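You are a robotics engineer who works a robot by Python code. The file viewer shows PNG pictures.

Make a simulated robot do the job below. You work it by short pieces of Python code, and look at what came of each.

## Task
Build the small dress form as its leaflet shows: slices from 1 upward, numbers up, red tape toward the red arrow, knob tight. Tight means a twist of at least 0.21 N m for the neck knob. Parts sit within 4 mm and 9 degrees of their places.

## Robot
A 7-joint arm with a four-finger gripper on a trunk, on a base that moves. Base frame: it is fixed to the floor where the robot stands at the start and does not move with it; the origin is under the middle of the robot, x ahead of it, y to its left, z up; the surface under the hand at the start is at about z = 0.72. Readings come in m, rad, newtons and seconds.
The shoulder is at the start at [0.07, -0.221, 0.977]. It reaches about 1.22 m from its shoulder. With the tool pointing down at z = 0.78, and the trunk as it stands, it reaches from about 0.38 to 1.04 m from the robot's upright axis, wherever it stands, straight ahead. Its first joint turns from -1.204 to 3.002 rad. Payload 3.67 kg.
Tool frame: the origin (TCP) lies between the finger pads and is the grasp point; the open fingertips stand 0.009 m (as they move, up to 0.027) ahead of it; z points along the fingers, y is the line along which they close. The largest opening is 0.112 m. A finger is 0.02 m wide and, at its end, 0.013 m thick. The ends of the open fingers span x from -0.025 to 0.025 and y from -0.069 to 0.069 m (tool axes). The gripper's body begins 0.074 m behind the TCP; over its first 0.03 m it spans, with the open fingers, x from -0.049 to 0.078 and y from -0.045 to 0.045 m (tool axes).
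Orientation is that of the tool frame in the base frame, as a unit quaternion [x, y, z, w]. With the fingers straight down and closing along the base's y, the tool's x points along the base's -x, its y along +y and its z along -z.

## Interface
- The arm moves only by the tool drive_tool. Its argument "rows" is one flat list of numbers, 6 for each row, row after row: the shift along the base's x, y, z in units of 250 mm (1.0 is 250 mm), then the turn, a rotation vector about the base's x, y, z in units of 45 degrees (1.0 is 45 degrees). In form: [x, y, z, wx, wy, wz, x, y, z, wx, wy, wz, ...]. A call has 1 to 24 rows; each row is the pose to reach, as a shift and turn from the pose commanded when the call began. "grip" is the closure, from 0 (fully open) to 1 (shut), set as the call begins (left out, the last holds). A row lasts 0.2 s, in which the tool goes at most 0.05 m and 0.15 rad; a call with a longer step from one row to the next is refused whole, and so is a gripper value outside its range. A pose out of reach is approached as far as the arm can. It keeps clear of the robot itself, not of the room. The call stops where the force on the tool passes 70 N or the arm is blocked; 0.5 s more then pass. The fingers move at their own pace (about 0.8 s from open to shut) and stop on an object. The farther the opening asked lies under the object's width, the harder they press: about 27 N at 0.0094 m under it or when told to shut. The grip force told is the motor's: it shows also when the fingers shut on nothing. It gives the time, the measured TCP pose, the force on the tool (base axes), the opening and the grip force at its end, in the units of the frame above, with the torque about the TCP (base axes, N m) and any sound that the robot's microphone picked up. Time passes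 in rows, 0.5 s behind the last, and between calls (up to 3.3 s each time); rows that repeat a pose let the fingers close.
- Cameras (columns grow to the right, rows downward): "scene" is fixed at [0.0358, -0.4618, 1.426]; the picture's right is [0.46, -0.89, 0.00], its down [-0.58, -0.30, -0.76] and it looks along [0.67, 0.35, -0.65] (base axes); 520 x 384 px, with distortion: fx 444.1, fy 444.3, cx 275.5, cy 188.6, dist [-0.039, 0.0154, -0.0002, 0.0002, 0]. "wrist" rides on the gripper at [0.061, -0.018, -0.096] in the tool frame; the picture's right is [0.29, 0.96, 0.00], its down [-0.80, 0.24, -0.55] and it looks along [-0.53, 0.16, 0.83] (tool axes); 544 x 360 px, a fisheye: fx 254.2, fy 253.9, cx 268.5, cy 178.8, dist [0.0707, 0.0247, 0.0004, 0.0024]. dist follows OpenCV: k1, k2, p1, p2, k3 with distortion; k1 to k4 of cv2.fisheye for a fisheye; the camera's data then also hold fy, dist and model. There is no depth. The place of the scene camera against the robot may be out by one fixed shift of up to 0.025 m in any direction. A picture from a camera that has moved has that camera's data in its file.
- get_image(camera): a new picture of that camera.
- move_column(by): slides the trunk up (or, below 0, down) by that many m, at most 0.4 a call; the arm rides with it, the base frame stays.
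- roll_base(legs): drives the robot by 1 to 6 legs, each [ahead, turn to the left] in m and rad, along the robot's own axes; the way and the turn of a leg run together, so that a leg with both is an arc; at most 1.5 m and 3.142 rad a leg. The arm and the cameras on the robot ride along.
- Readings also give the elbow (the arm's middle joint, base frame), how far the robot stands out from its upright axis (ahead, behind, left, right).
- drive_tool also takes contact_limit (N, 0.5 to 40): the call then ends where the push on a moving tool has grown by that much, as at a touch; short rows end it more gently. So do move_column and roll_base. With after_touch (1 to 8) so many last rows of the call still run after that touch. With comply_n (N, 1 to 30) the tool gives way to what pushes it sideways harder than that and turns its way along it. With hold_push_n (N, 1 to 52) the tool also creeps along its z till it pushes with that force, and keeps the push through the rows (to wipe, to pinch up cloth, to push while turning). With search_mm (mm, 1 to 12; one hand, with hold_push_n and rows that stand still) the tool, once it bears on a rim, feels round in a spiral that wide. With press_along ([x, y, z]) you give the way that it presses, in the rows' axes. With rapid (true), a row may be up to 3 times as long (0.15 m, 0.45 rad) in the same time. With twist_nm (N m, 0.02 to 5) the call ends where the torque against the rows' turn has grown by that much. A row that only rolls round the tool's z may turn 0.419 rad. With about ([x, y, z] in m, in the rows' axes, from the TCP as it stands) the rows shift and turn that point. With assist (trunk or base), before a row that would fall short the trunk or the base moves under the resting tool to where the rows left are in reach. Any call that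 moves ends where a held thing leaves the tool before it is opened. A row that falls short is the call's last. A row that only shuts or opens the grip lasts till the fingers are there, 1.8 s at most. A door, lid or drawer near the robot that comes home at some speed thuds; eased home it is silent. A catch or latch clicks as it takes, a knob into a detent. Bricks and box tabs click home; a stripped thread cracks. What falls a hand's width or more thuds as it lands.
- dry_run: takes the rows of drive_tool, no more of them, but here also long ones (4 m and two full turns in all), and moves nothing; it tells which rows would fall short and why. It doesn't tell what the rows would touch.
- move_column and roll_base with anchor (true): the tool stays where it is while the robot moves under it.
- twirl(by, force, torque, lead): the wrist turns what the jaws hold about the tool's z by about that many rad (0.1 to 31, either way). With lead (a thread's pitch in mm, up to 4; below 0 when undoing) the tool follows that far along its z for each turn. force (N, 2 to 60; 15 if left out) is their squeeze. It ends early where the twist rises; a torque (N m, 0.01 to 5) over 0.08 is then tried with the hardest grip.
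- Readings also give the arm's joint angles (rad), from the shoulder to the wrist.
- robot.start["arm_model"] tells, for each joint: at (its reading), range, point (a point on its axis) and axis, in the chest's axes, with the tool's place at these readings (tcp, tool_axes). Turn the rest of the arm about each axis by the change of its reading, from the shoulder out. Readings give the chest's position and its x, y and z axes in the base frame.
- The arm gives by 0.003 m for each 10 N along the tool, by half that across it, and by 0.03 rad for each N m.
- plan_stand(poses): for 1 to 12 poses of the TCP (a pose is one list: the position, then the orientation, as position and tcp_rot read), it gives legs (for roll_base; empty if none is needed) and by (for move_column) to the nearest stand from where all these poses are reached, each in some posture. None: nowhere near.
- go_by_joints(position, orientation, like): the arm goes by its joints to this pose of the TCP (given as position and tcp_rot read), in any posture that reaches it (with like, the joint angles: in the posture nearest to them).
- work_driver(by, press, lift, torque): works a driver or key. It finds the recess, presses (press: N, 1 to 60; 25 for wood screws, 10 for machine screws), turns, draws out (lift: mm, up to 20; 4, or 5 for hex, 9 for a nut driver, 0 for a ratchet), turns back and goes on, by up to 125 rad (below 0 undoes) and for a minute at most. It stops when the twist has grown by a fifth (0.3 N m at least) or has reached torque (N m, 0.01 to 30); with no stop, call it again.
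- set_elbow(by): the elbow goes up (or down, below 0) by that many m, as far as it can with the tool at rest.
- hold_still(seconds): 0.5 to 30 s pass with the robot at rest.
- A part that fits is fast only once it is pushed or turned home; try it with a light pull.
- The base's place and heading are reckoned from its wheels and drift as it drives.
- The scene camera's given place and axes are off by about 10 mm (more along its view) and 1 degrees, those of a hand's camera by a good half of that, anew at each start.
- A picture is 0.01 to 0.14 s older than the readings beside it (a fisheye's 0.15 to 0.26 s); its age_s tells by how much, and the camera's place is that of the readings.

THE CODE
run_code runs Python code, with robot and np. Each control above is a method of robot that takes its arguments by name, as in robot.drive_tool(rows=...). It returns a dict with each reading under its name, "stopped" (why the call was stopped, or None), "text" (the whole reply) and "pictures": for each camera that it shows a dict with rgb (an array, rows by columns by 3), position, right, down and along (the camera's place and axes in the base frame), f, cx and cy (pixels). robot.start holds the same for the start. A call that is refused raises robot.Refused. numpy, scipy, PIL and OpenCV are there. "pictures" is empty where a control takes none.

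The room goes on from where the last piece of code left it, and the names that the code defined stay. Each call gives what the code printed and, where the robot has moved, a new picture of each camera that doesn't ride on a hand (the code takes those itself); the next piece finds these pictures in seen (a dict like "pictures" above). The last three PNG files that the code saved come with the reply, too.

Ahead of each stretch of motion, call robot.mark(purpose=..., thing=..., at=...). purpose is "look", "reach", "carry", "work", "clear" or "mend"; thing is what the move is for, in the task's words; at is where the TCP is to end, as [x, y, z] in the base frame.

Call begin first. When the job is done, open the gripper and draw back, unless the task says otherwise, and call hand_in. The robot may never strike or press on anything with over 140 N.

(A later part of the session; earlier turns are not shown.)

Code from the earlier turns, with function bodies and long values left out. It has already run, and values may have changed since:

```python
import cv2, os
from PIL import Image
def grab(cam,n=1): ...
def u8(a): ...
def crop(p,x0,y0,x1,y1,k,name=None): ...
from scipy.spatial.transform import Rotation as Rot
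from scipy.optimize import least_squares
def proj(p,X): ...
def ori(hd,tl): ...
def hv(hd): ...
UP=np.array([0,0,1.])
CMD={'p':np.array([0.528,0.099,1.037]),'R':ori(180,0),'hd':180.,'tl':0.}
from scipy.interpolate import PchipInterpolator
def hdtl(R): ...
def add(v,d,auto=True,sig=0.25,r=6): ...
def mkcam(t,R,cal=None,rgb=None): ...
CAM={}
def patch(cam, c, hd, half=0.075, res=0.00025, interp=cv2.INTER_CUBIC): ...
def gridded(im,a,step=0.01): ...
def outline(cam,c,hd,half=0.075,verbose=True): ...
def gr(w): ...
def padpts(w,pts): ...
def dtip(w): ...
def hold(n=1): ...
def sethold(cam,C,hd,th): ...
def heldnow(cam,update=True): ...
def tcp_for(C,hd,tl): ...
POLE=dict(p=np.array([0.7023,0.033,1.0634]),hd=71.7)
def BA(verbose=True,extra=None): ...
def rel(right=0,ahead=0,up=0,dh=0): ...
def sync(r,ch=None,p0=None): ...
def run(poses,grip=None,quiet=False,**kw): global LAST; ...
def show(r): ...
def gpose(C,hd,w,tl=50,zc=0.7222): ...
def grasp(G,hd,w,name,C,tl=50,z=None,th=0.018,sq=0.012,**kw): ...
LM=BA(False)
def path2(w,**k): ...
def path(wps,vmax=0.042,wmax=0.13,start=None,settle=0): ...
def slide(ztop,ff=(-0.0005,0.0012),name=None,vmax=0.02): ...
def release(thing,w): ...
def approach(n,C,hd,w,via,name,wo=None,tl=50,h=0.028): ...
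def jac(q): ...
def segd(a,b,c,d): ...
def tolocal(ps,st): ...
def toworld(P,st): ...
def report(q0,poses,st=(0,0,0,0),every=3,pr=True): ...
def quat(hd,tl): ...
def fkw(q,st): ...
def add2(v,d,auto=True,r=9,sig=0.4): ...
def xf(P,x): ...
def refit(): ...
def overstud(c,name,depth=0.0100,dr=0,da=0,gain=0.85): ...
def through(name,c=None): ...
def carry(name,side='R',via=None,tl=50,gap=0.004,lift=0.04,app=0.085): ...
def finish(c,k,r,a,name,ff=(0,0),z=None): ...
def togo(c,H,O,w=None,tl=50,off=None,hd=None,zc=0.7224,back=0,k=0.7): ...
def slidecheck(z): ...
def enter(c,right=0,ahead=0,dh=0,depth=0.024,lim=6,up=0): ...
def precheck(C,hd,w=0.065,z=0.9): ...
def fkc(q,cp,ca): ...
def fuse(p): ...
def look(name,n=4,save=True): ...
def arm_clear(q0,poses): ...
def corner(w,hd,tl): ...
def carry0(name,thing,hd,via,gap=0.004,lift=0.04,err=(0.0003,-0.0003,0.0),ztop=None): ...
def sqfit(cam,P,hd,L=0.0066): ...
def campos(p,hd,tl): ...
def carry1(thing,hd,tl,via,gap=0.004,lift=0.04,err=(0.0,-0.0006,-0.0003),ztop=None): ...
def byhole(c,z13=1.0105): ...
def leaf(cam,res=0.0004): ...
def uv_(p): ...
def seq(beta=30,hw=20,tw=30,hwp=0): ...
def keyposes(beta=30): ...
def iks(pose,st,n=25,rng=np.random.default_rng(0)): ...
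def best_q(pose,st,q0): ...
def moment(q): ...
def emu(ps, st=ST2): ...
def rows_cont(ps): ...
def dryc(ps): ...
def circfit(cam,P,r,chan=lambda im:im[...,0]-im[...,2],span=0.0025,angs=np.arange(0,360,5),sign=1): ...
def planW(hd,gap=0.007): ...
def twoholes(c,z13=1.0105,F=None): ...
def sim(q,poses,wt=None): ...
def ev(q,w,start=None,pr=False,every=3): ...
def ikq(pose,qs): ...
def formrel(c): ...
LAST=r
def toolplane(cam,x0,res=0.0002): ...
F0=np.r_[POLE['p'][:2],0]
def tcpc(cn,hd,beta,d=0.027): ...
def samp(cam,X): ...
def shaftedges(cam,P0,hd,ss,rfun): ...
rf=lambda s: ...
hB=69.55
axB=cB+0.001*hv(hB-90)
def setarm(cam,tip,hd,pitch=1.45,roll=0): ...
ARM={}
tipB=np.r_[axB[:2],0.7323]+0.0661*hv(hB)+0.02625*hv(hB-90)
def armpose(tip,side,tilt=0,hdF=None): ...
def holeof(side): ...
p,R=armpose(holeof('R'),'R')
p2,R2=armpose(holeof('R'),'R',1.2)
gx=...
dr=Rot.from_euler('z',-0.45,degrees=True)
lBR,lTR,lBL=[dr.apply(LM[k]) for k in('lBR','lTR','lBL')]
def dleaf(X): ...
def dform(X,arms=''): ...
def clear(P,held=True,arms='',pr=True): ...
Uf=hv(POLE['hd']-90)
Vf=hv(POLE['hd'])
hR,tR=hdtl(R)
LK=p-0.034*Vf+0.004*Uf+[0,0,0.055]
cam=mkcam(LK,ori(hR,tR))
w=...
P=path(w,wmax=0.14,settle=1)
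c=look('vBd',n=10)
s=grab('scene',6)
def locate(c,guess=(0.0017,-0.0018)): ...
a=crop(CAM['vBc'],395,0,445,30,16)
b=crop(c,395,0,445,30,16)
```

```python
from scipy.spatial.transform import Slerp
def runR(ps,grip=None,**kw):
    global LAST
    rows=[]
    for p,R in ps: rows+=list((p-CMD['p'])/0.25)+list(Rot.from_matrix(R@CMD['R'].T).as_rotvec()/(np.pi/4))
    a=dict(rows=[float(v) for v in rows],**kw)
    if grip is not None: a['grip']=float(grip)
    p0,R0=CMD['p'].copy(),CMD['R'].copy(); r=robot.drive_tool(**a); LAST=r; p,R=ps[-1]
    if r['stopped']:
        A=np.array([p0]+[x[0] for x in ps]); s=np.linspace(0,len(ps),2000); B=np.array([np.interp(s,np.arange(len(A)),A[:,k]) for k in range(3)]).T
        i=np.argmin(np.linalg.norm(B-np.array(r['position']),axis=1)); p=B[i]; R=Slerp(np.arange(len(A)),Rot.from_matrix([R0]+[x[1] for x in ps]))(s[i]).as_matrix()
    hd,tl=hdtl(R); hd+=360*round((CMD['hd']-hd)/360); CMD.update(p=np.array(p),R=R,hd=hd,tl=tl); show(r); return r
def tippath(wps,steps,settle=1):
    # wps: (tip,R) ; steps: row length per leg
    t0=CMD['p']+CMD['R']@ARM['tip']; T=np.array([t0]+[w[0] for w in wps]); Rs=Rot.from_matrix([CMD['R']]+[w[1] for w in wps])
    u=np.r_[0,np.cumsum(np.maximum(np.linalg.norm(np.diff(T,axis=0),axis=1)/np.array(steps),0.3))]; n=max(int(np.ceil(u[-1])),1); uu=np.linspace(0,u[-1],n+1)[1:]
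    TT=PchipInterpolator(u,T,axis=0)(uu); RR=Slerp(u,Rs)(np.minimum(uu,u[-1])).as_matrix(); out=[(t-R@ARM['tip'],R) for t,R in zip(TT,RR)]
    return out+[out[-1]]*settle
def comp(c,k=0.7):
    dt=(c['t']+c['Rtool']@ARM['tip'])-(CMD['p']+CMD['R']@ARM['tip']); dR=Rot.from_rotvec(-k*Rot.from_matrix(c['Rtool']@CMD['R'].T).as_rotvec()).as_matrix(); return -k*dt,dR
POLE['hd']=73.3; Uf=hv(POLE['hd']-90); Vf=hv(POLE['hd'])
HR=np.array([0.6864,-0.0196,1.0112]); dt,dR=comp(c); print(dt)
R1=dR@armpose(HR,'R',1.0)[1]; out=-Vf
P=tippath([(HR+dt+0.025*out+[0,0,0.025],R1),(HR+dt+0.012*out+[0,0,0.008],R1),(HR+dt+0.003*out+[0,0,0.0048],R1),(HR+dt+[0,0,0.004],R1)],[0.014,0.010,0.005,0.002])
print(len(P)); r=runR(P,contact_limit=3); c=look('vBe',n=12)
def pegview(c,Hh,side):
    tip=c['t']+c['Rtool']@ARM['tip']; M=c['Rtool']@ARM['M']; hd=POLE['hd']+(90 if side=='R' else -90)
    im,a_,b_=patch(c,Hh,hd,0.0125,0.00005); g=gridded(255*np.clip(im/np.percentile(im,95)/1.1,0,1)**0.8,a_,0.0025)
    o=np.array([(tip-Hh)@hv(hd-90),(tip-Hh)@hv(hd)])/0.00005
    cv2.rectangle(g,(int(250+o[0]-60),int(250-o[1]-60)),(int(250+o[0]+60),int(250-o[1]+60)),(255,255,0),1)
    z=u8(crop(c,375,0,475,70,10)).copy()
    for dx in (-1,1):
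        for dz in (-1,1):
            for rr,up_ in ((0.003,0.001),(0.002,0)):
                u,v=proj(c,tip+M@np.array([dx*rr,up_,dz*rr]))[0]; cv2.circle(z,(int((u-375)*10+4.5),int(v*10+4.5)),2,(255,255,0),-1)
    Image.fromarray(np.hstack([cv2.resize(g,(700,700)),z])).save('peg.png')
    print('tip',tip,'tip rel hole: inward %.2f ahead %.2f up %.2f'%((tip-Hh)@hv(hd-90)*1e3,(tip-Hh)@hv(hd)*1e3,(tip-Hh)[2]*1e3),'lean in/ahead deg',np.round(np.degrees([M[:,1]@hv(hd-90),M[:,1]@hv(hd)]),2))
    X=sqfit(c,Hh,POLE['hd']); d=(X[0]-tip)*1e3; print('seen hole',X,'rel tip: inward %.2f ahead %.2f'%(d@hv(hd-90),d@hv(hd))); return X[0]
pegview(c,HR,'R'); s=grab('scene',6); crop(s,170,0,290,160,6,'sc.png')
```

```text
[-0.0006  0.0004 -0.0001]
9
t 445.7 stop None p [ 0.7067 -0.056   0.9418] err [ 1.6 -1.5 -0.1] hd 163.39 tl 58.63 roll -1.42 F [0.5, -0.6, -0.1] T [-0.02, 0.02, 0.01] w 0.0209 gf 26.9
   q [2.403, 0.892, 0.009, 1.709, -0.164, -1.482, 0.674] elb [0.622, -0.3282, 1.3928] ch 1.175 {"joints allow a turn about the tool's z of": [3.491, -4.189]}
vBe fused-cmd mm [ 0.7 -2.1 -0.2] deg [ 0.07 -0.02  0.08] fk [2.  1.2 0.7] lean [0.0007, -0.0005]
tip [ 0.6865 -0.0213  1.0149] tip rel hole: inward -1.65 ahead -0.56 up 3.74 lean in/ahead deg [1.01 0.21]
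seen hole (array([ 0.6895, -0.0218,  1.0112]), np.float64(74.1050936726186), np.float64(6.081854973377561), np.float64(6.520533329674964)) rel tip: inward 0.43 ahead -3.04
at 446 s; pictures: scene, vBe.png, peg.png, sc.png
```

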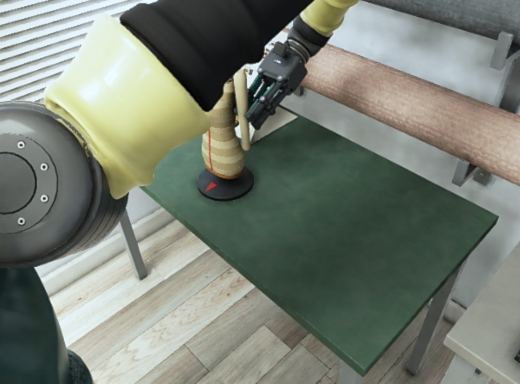

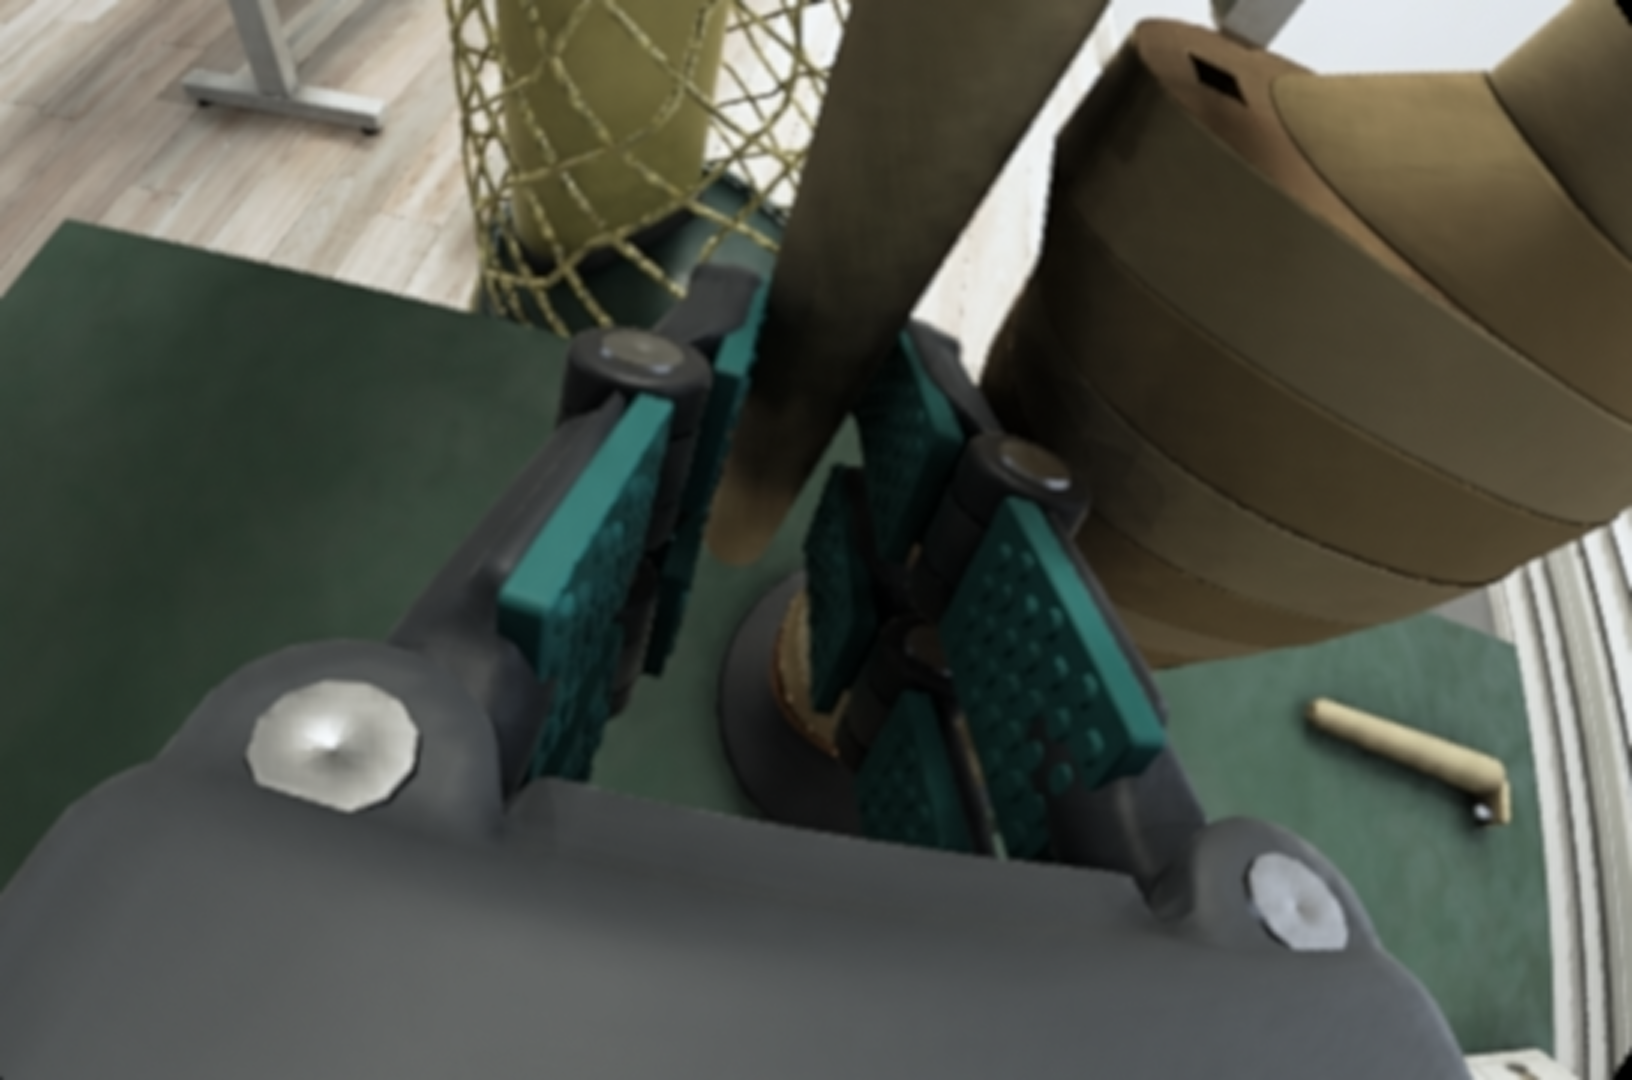

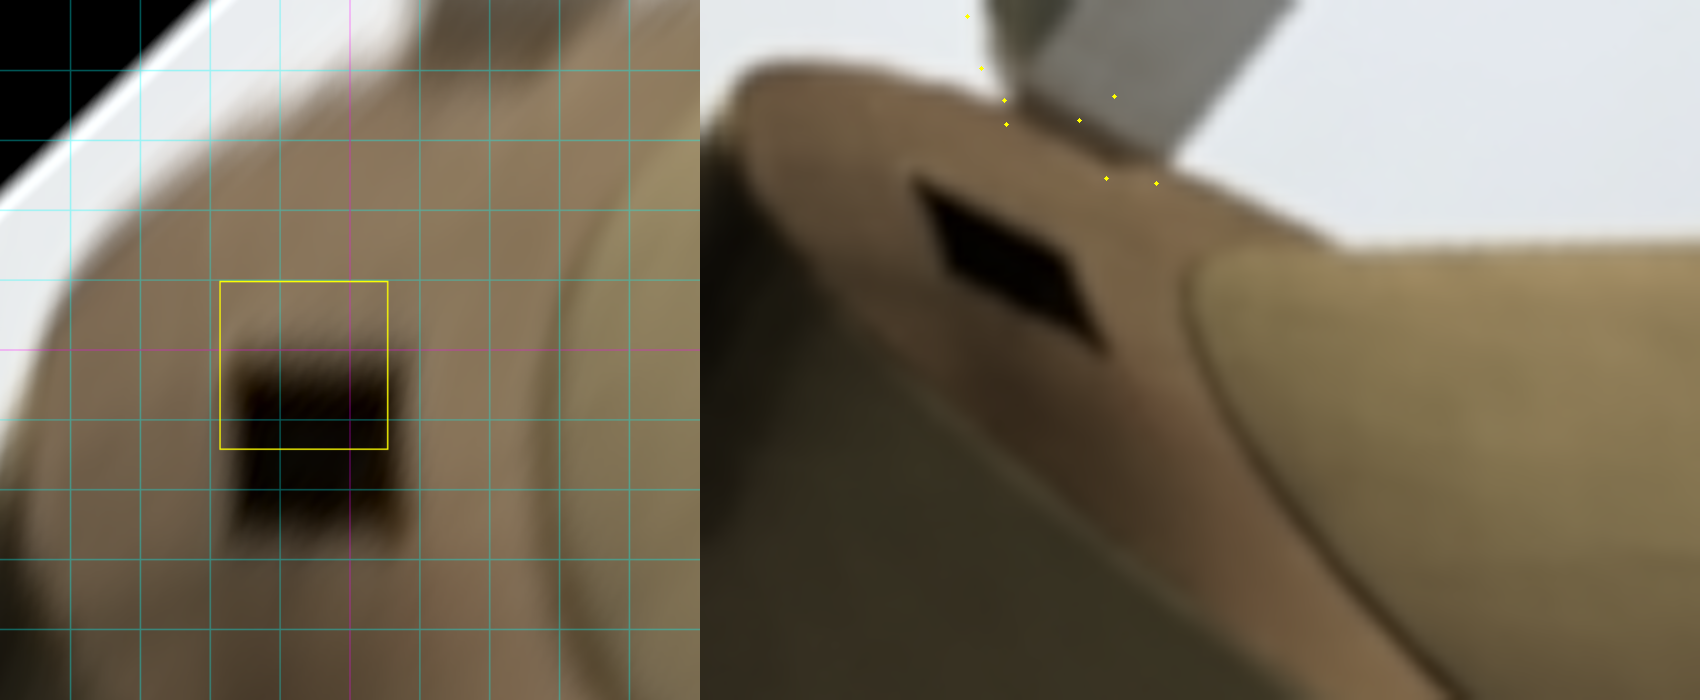

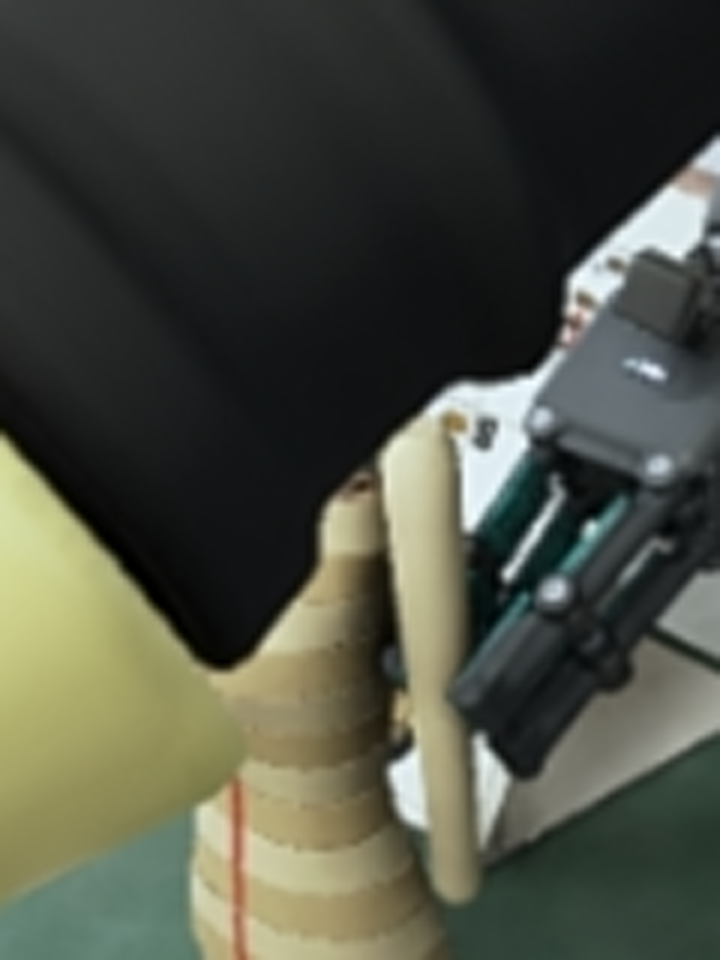

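```python
# outline of slice 13's top from the close picture at its grasp (own frame: a along the holes, b toward the tape)
cc=CAM['v13b']; C0=np.array([0.6185,-0.3969,0.738]); Xs=[sqfit(cc,C0+s*0.0513*hv(248.8),248.8) for s in (1,-1)]
d=Xs[0][0]-Xs[1][0]; h0=np.degrees(np.arctan2(d[1],d[0])); C0=(Xs[0][0]+Xs[1][0])/2; sc=0.1026/np.linalg.norm(d); print(h0,sc,Xs)
def edgeoff(cam,X,nrm,span=0.002,n=41,fn=None):
    t=np.linspace(-span,span,n); im,ok=samp(cam,X+t[:,None]*nrm)
    if not ok: return np.nan,0
    g=np.linalg.norm(np.gradient(im,axis=0),axis=1) if fn is None else np.abs(np.gradient(fn(im)))
    m=g.max(); g=np.maximum(g-0.5*m,0); return (g*t).sum()/g.sum(),m
pts=[]
for th in np.arange(0,360,5):
    ct,st=np.cos(np.radians(th)),np.sin(np.radians(th)); n_=2.4
    a=0.0623*np.sign(ct)*abs(ct)**(2/n_); b=(0.0212 if st>0 else 0.0235)*np.sign(st)*abs(st)**(2/n_)
    nn=np.array([np.sign(ct)*abs(a/0.0623)**(n_-1)/0.0623,np.sign(st)*abs(b/0.0225)**(n_-1)/0.0225]); nn/=np.linalg.norm(nn)
    X=C0+a*hv(h0)+b*hv(h0-90); o,m=edgeoff(cc,X,nn[0]*hv(h0)+nn[1]*hv(h0-90),0.0015); pts.append([(a+o*nn[0])*sc,(b+o*nn[1])*sc,m])
pts=np.array(pts)
def se(x,a,b): return ((abs(a)/x[0])**x[3]+(abs(b)/np.where(b>0,x[1],x[2]))**x[3])**(1/x[3])
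def sed(x,a,b):
    f_=se(x,a,b); g=np.hypot((se(x,a+1e-5,b)-f_)/1e-5,(se(x,a,b+1e-5)-f_)/1e-5); return (f_-1)/g
o=least_squares(lambda x:sed(x,pts[:,0],pts[:,1])*1e3,[0.0623,0.021,0.0235,2.4],loss='soft_l1',f_scale=0.1,x_scale=[1e-3,1e-3,1e-3,0.1]); SE=o.x; print(SE,np.round(o.fun,2))
def outl(th):
    ct,st=np.cos(np.radians(th)),np.sin(np.radians(th)); return SE[0]*np.sign(ct)*abs(ct)**(2/SE[3]),(SE[1] if st>0 else SE[2])*np.sign(st)*abs(st)**(2/SE[3])
def overlay(c,Hh,side,box=(370,0,500,125),k=9):
    z=u8(255*np.clip(crop(c,*box,k)/200,0,1)**0.8).copy(); Cc=Hh+(0.0513 if side=='R' else -0.0513)*Vf
    def dot(X,col):
        u,v=proj(c,X)[0]; cv2.circle(z,(int(round((u-box[0])*k+(k-1)/2)),int(round((v-box[1])*k+(k-1)/2))),1,col,-1)
    for th in np.arange(0,360,2): a,b=outl(th); dot(Cc+a*Vf-b*Uf,(0,255,255))
    for sa in (-1,1):
        for sb in (-1,1): dot(Hh+0.0033*(sa*Vf+sb*Uf),(255,255,0))
    return z
ims=[]
for z in (1.0112,1.0100):
    Hh=sqfit(c,np.r_[HR[:2]+[0.003,-0.002] if z>1.011 else HR[:2],z],POLE['hd'])[0]; print(Hh); ims.append(overlay(c,Hh,'R',k=7))
Image.fromarray(np.hstack(ims)).save('ov.png')
```

```text
-110.91737237294953 1.0030809375496244 [(array([ 0.6003, -0.4447,  0.738 ]), np.float64(248.97493078138788), np.float64(6.568585926100224), np.float64(6.737393225851009)), (array([ 0.6368, -0.3492,  0.738 ]), np.float64(248.48067384835554), np.float64(6.360490795459817), np.float64(6.632706726825871))]
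[0.0623 0.021  0.0242 2.3616] [-0.08  0.04 -0.05 -0.05 -0.03 -0.04  0.12 -0.07  0.05  0.02 -0.04  0.01  0.16  0.04 -0.06 -0.1   0.16 -0.03  0.   -0.27 -0.07 -0.05 -0.11  0.07
 -0.05  0.1   0.04  0.01  0.04  0.05  0.18 -0.04  0.06  0.18  0.02 -0.07  0.15  0.1  -0.05  0.03 -0.14 -0.18  0.09 -0.02 -0.19  0.   -0.05  0.02
  0.05 -0.1   0.2  -0.06 -0.01 -0.01  0.27 -0.03 -0.02  0.23 -0.03 -0.01  0.23 -0.05 -0.02  0.11 -0.08 -0.06  0.1  -0.14 -0.12  0.09 -0.07  0.09]
[ 0.6895 -0.0218  1.0112]
[ 0.687  -0.0194  1.01  ]
at 446 s; pictures: ov.png
```

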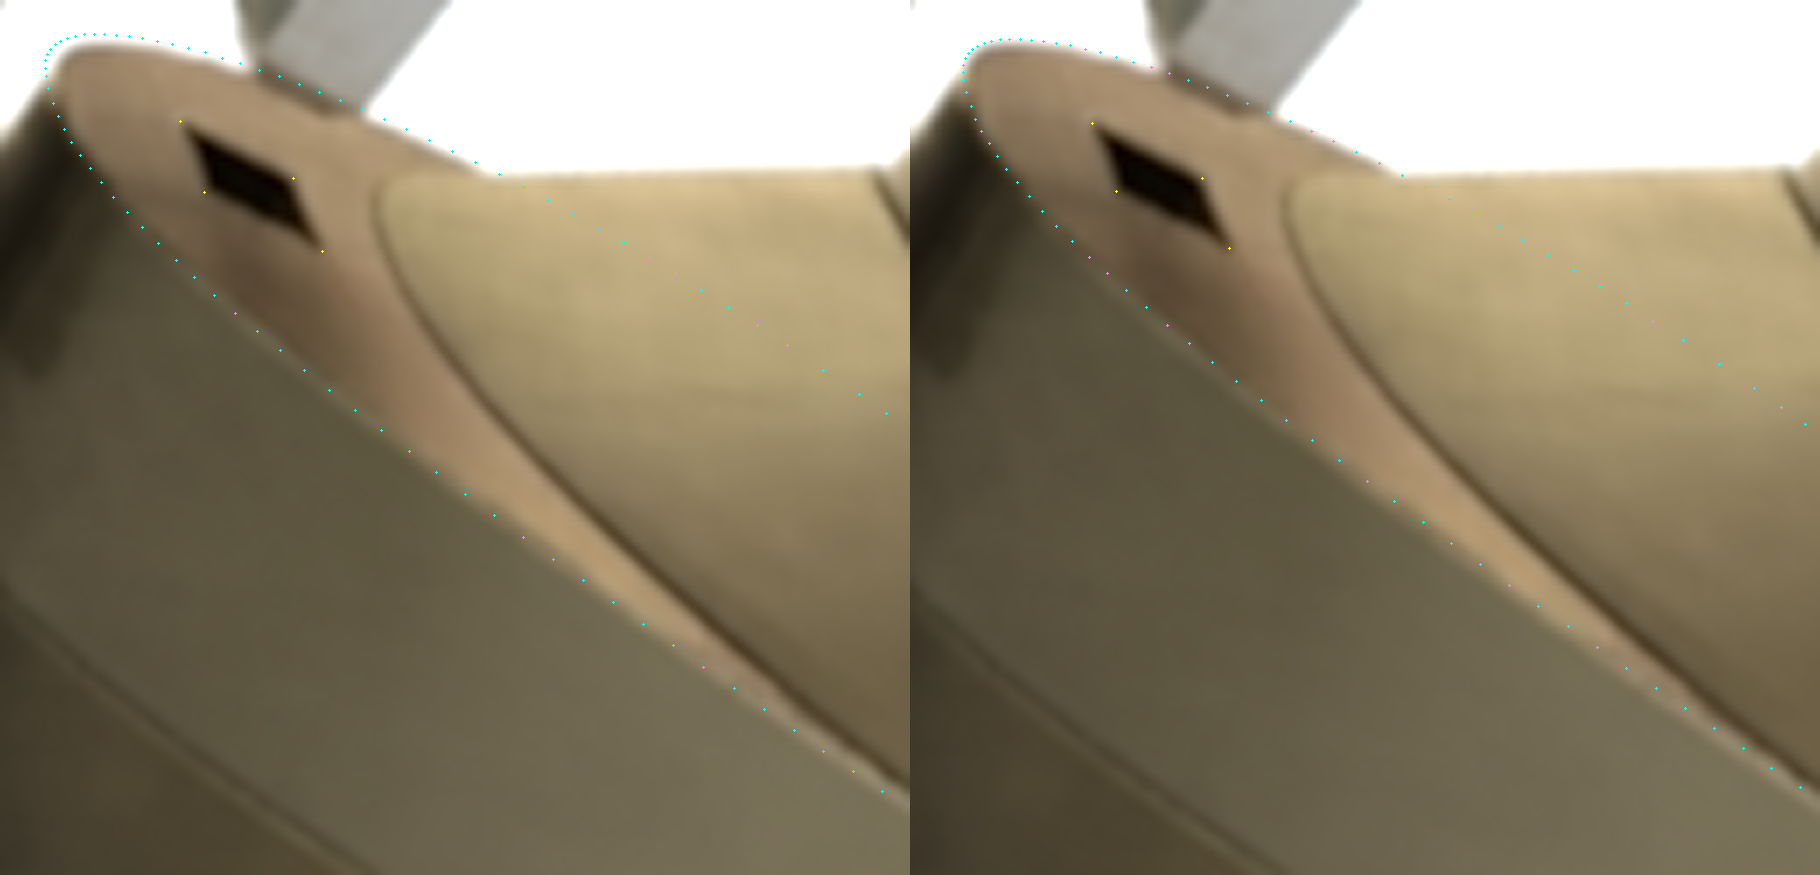

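```python
ARM['tip']=ARM['tip']+0.0005*ARM['M'][:,1]
t0=CMD['p']+CMD['R']@ARM['tip']; R1=CMD['R'].copy(); Rm=dR@armpose(HR,'R',0.6)[1]
d=0.0018*Vf-0.0002*Uf
P=tippath([(t0+d+[0,0,-0.002],R1),(t0+d+[0,0,-0.0115],Rm)],[0.002,0.002],settle=1)
r=runR(P,contact_limit=3); c=look('vBf',n=12); HR=np.array([0.6867,-0.0192,1.0100]); 
try: pegview(c,HR,'R')
except Exception as e: print(e)
print('cmd tip moved',np.round((CMD['p']+CMD['R']@ARM['tip']-t0)*1e3,1))
```

```text
t 447.5 stop stopped in row 6: the force on the tool changed by as much as was asked; the commanded pose now lies on the row's line, as far along as the tool got p [ 0.7079 -0.0522  0.9364] err [2.4 0.4 0.1] hd 163.28 tl 58.52 roll -1.47 F [-0.8, 0.2, 0.4] T [-0.01, -0.04, 0.02] w 0.0209 gf 26.7
   q [2.386, 0.887, 0.017, 1.703, -0.161, -1.475, 0.67] elb [0.6267, -0.3231, 1.391] ch 1.175 {"joints allow a turn about the tool's z of": [3.491, -4.189]}
vBf fused-cmd mm [ 1.2 -0.4  0.4] deg [-0.16  0.   -0.  ] fk [1.4 2.  1.2] lean [0.0006, -0.0005]
tip [ 0.6873 -0.0175  1.0104] tip rel hole: inward 1.79 ahead -0.13 up 0.37 lean in/ahead deg [1.08 0.26]
seen hole (array([ 0.6784, -0.0231,  1.01  ]), np.float64(117.52607465101605), np.float64(13.920012681859754), np.float64(8.201907122332056)) rel tip: inward -7.94 ahead 6.94
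cmd tip moved [ 0.3  1.8 -5.5]
at 447 s; pictures: scene, vBf.png, peg.png
```

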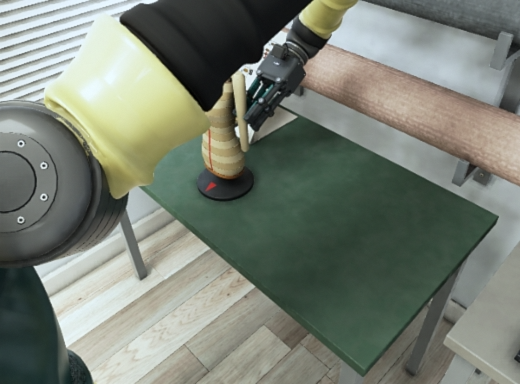

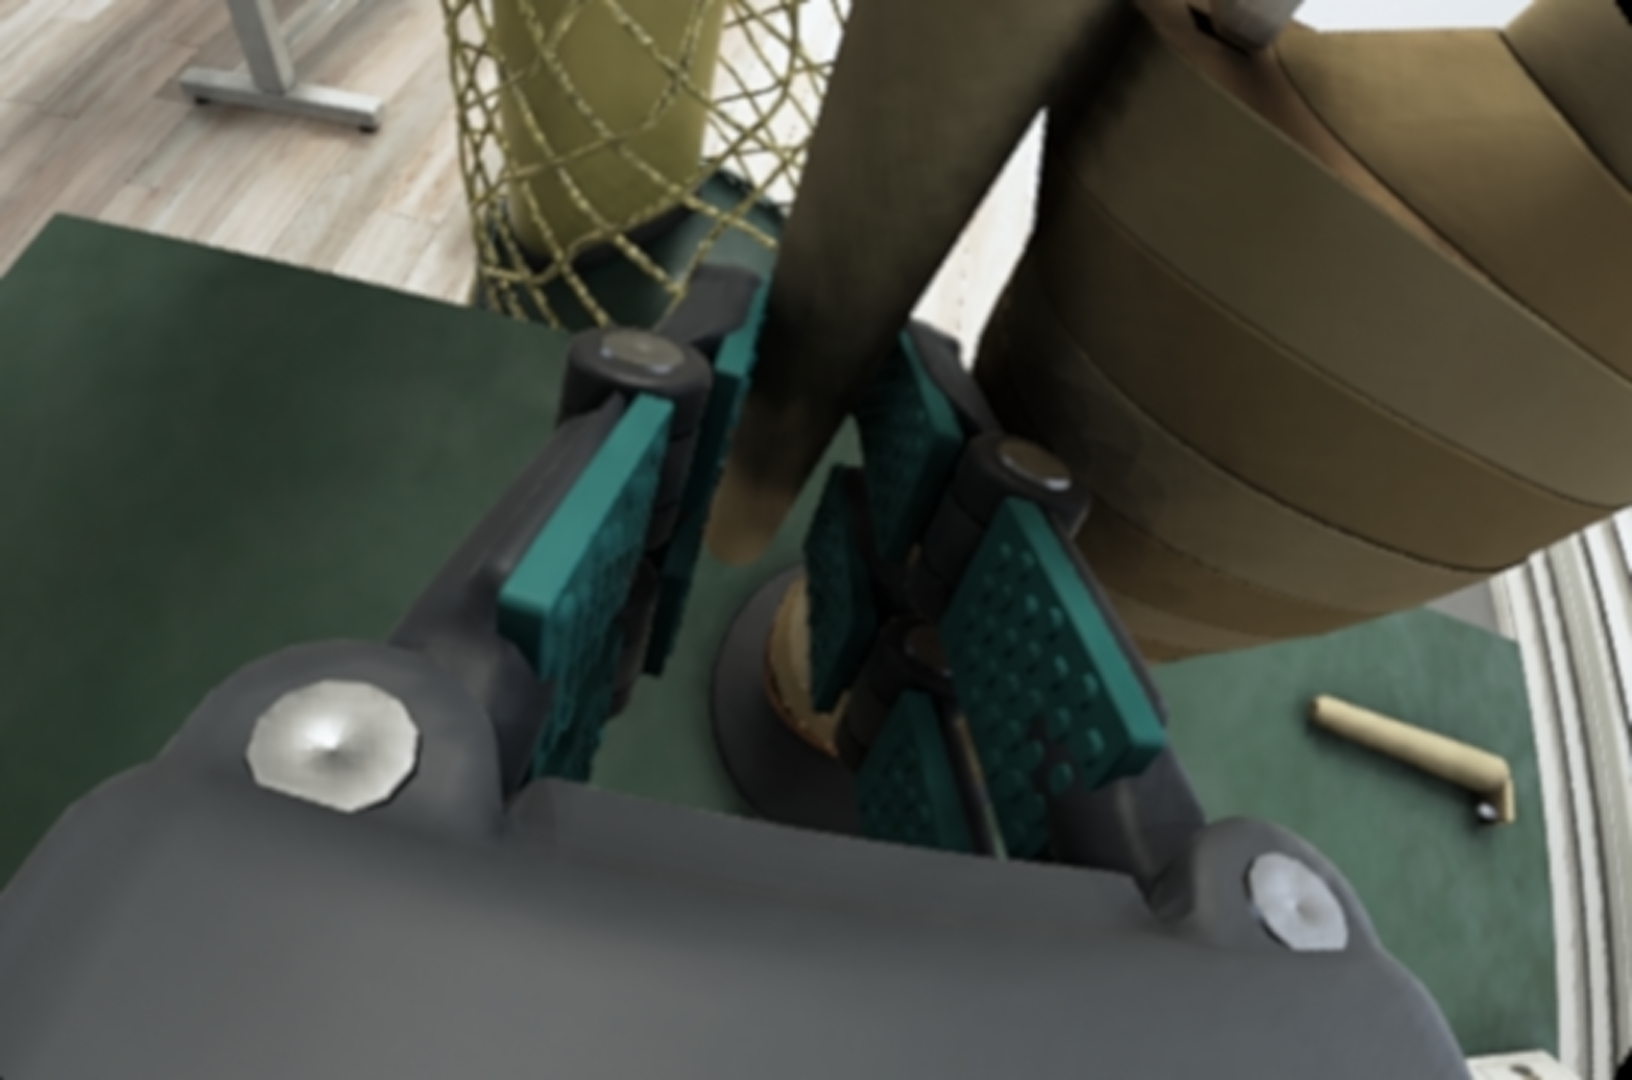

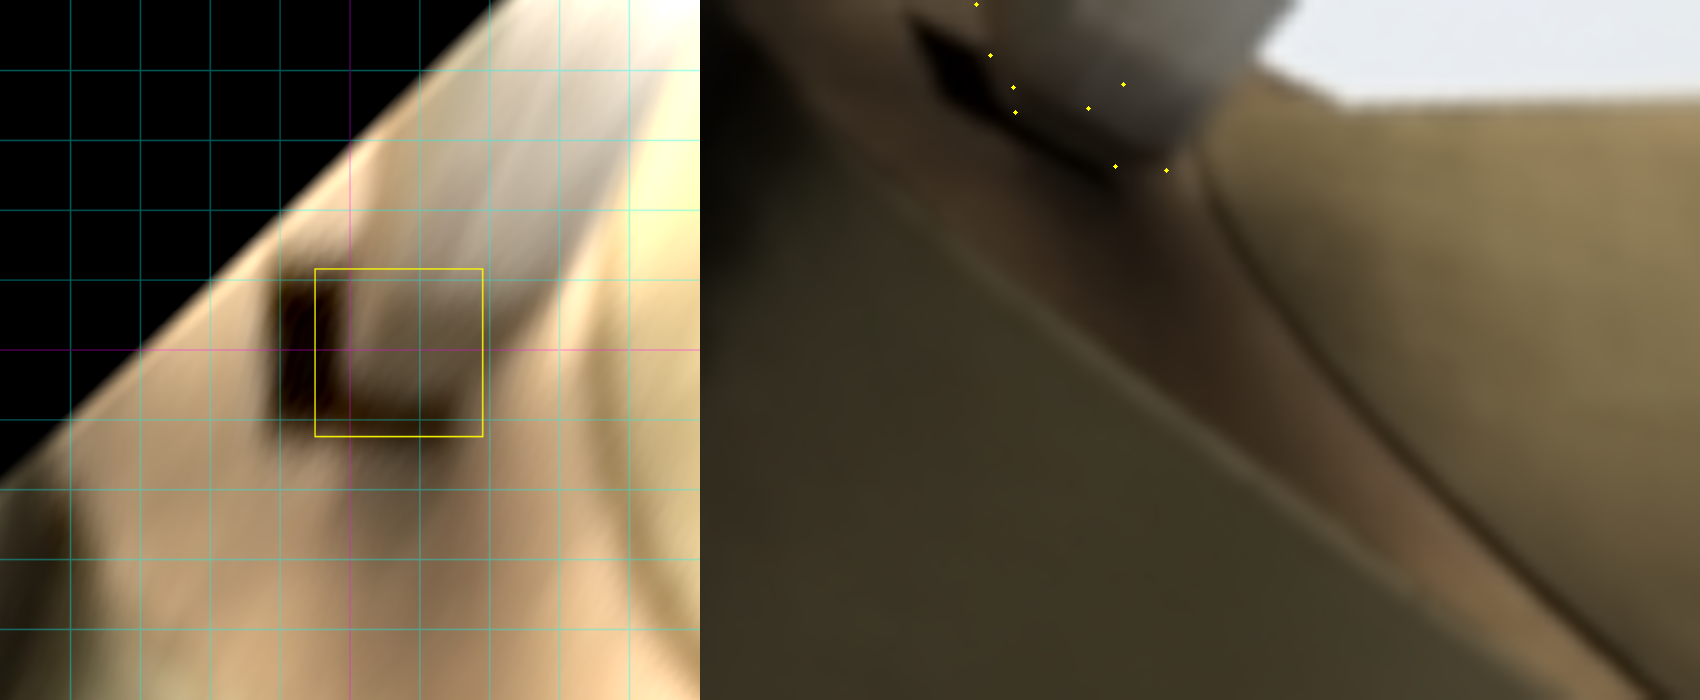

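```python
t0=CMD['p']+CMD['R']@ARM['tip']; R1=CMD['R'].copy(); d=-0.0008*Vf
P=tippath([(t0+d+[0,0,0.0003],R1),(t0+d+[0,0,-0.006],Rm)],[0.001,0.0016],settle=1)
r=runR(P,contact_limit=3); c=look('vBg',n=12)
try: pegview(c,HR,'R')
except Exception as e: print(e)
print('cmd tip moved',np.round((CMD['p']+CMD['R']@ARM['tip']-t0)*1e3,1))
```

```text
t 448.9 stop None p [ 0.7081 -0.0539  0.9283] err [ 2.7 -0.9 -1.9] hd 163.49 tl 58.64 roll -1.37 F [-0.3, -0.6, -0.6] T [0.04, -0.01, -0.01] w 0.0209 gf 26.4
   q [2.37, 0.888, 0.021, 1.698, -0.161, -1.47, 0.66] elb [0.6236, -0.3204, 1.3844] ch 1.175 {"joints allow a turn about the tool's z of": [3.491, -4.189]}
vBg fused-cmd mm [ 1.8 -1.4 -1.5] deg [-0.24  0.13  0.15] fk [1.6 0.8 0.3] lean [0.0008, -0.0005]
tip [ 0.6878 -0.0193  1.0025] tip rel hole: inward 0.27 ahead -1.09 up -7.51 lean in/ahead deg [0.95 0.17]
seen hole (array([ 0.6951, -0.0368,  1.01  ]), np.float64(29.88893657442766), np.float64(13.207039092795362), np.float64(55.17497882141968)) rel tip: inward -14.71 ahead -11.97
cmd tip moved [-0.2 -0.8 -6. ]
at 449 s; pictures: scene, vBg.png, peg.png
```

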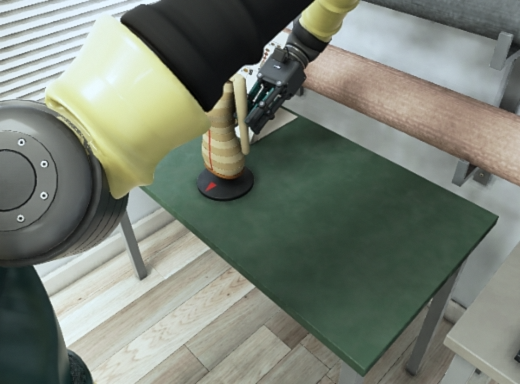

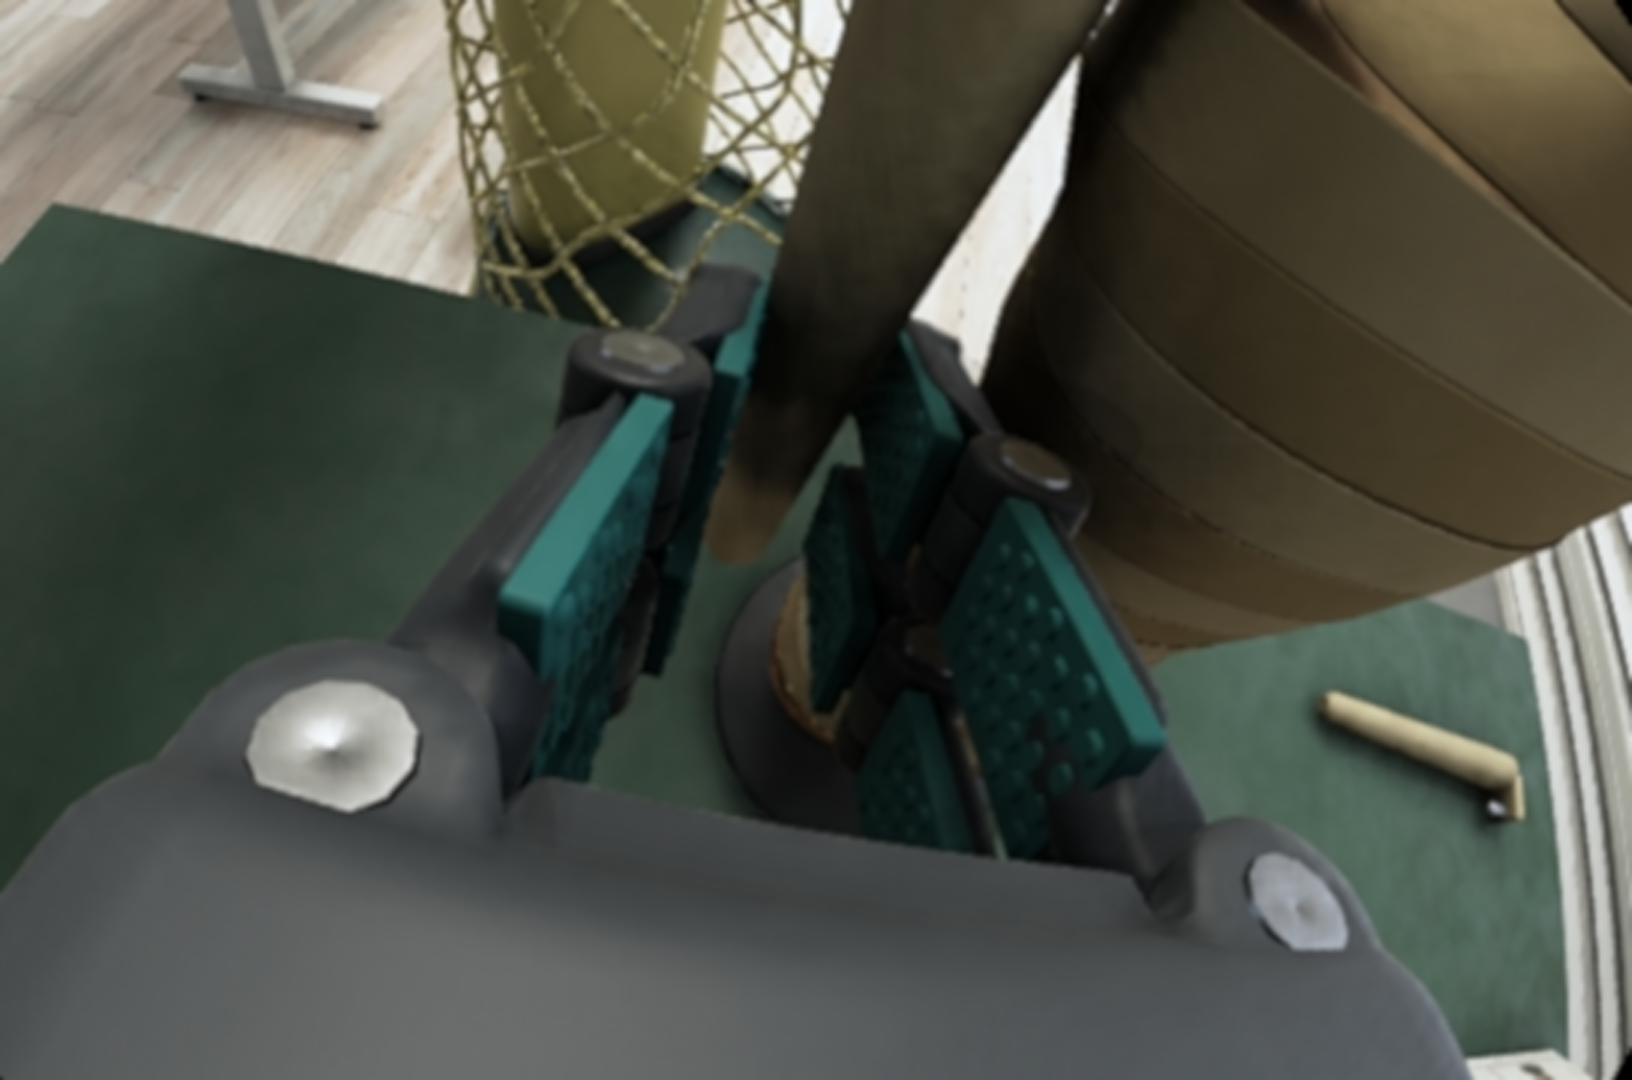

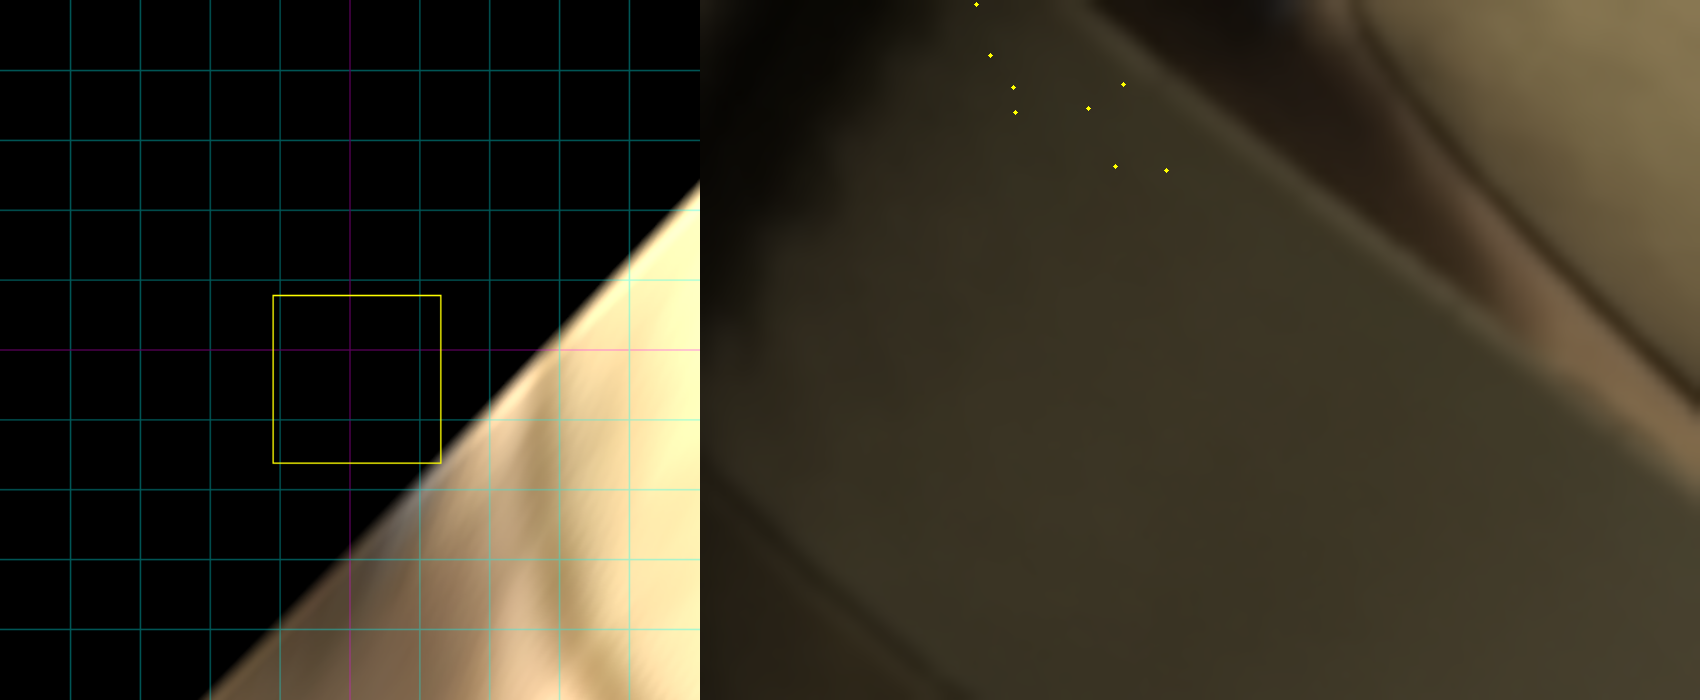

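```python
robot.mark(purpose='work',thing='far arm',at=[float(v) for v in CMD['p']-[0,0,0.007]])
t0=CMD['p']+CMD['R']@ARM['tip']; R0=dR@armpose(HR,'R',0.0)[1]
P=tippath([(t0+[0,0,-0.005],R0),(t0+[0,0,-0.010],R0)],[0.002,0.0012],settle=1)
r=runR(P,contact_limit=6); c=look('vBh',n=6); tip=c['t']+c['Rtool']@ARM['tip']; print('tip rel hole',np.round((tip-HR)*1e3,1))
s=grab('scene',6); crop(s,200,50,280,160,9,'sc.png')
```

```text
t 450.7 stop None p [ 0.707  -0.0528  0.9223] err [ 1.4 -0.5  2.4] hd 163.50 tl 58.61 roll -0.43 F [-0.3, 1.2, 4.5] T [0.07, 0.06, 0.02] w 0.0209 gf 27.3
   q [2.351, 0.894, 0.03, 1.693, -0.161, -1.459, 0.642] elb [0.6307, -0.3223, 1.3776] ch 1.1747 {"joints allow a turn about the tool's z of": [3.491, -4.014]}
vBh fused-cmd mm [ 1.4 -0.4  1.3] deg [0.05 0.06 0.17] fk [-0.2  0.2  2.5] lean [0.0004, -0.0004]
tip rel hole [  0.6   0.5 -14.6]
at 451 s; pictures: scene, vBh.png, sc.png
```

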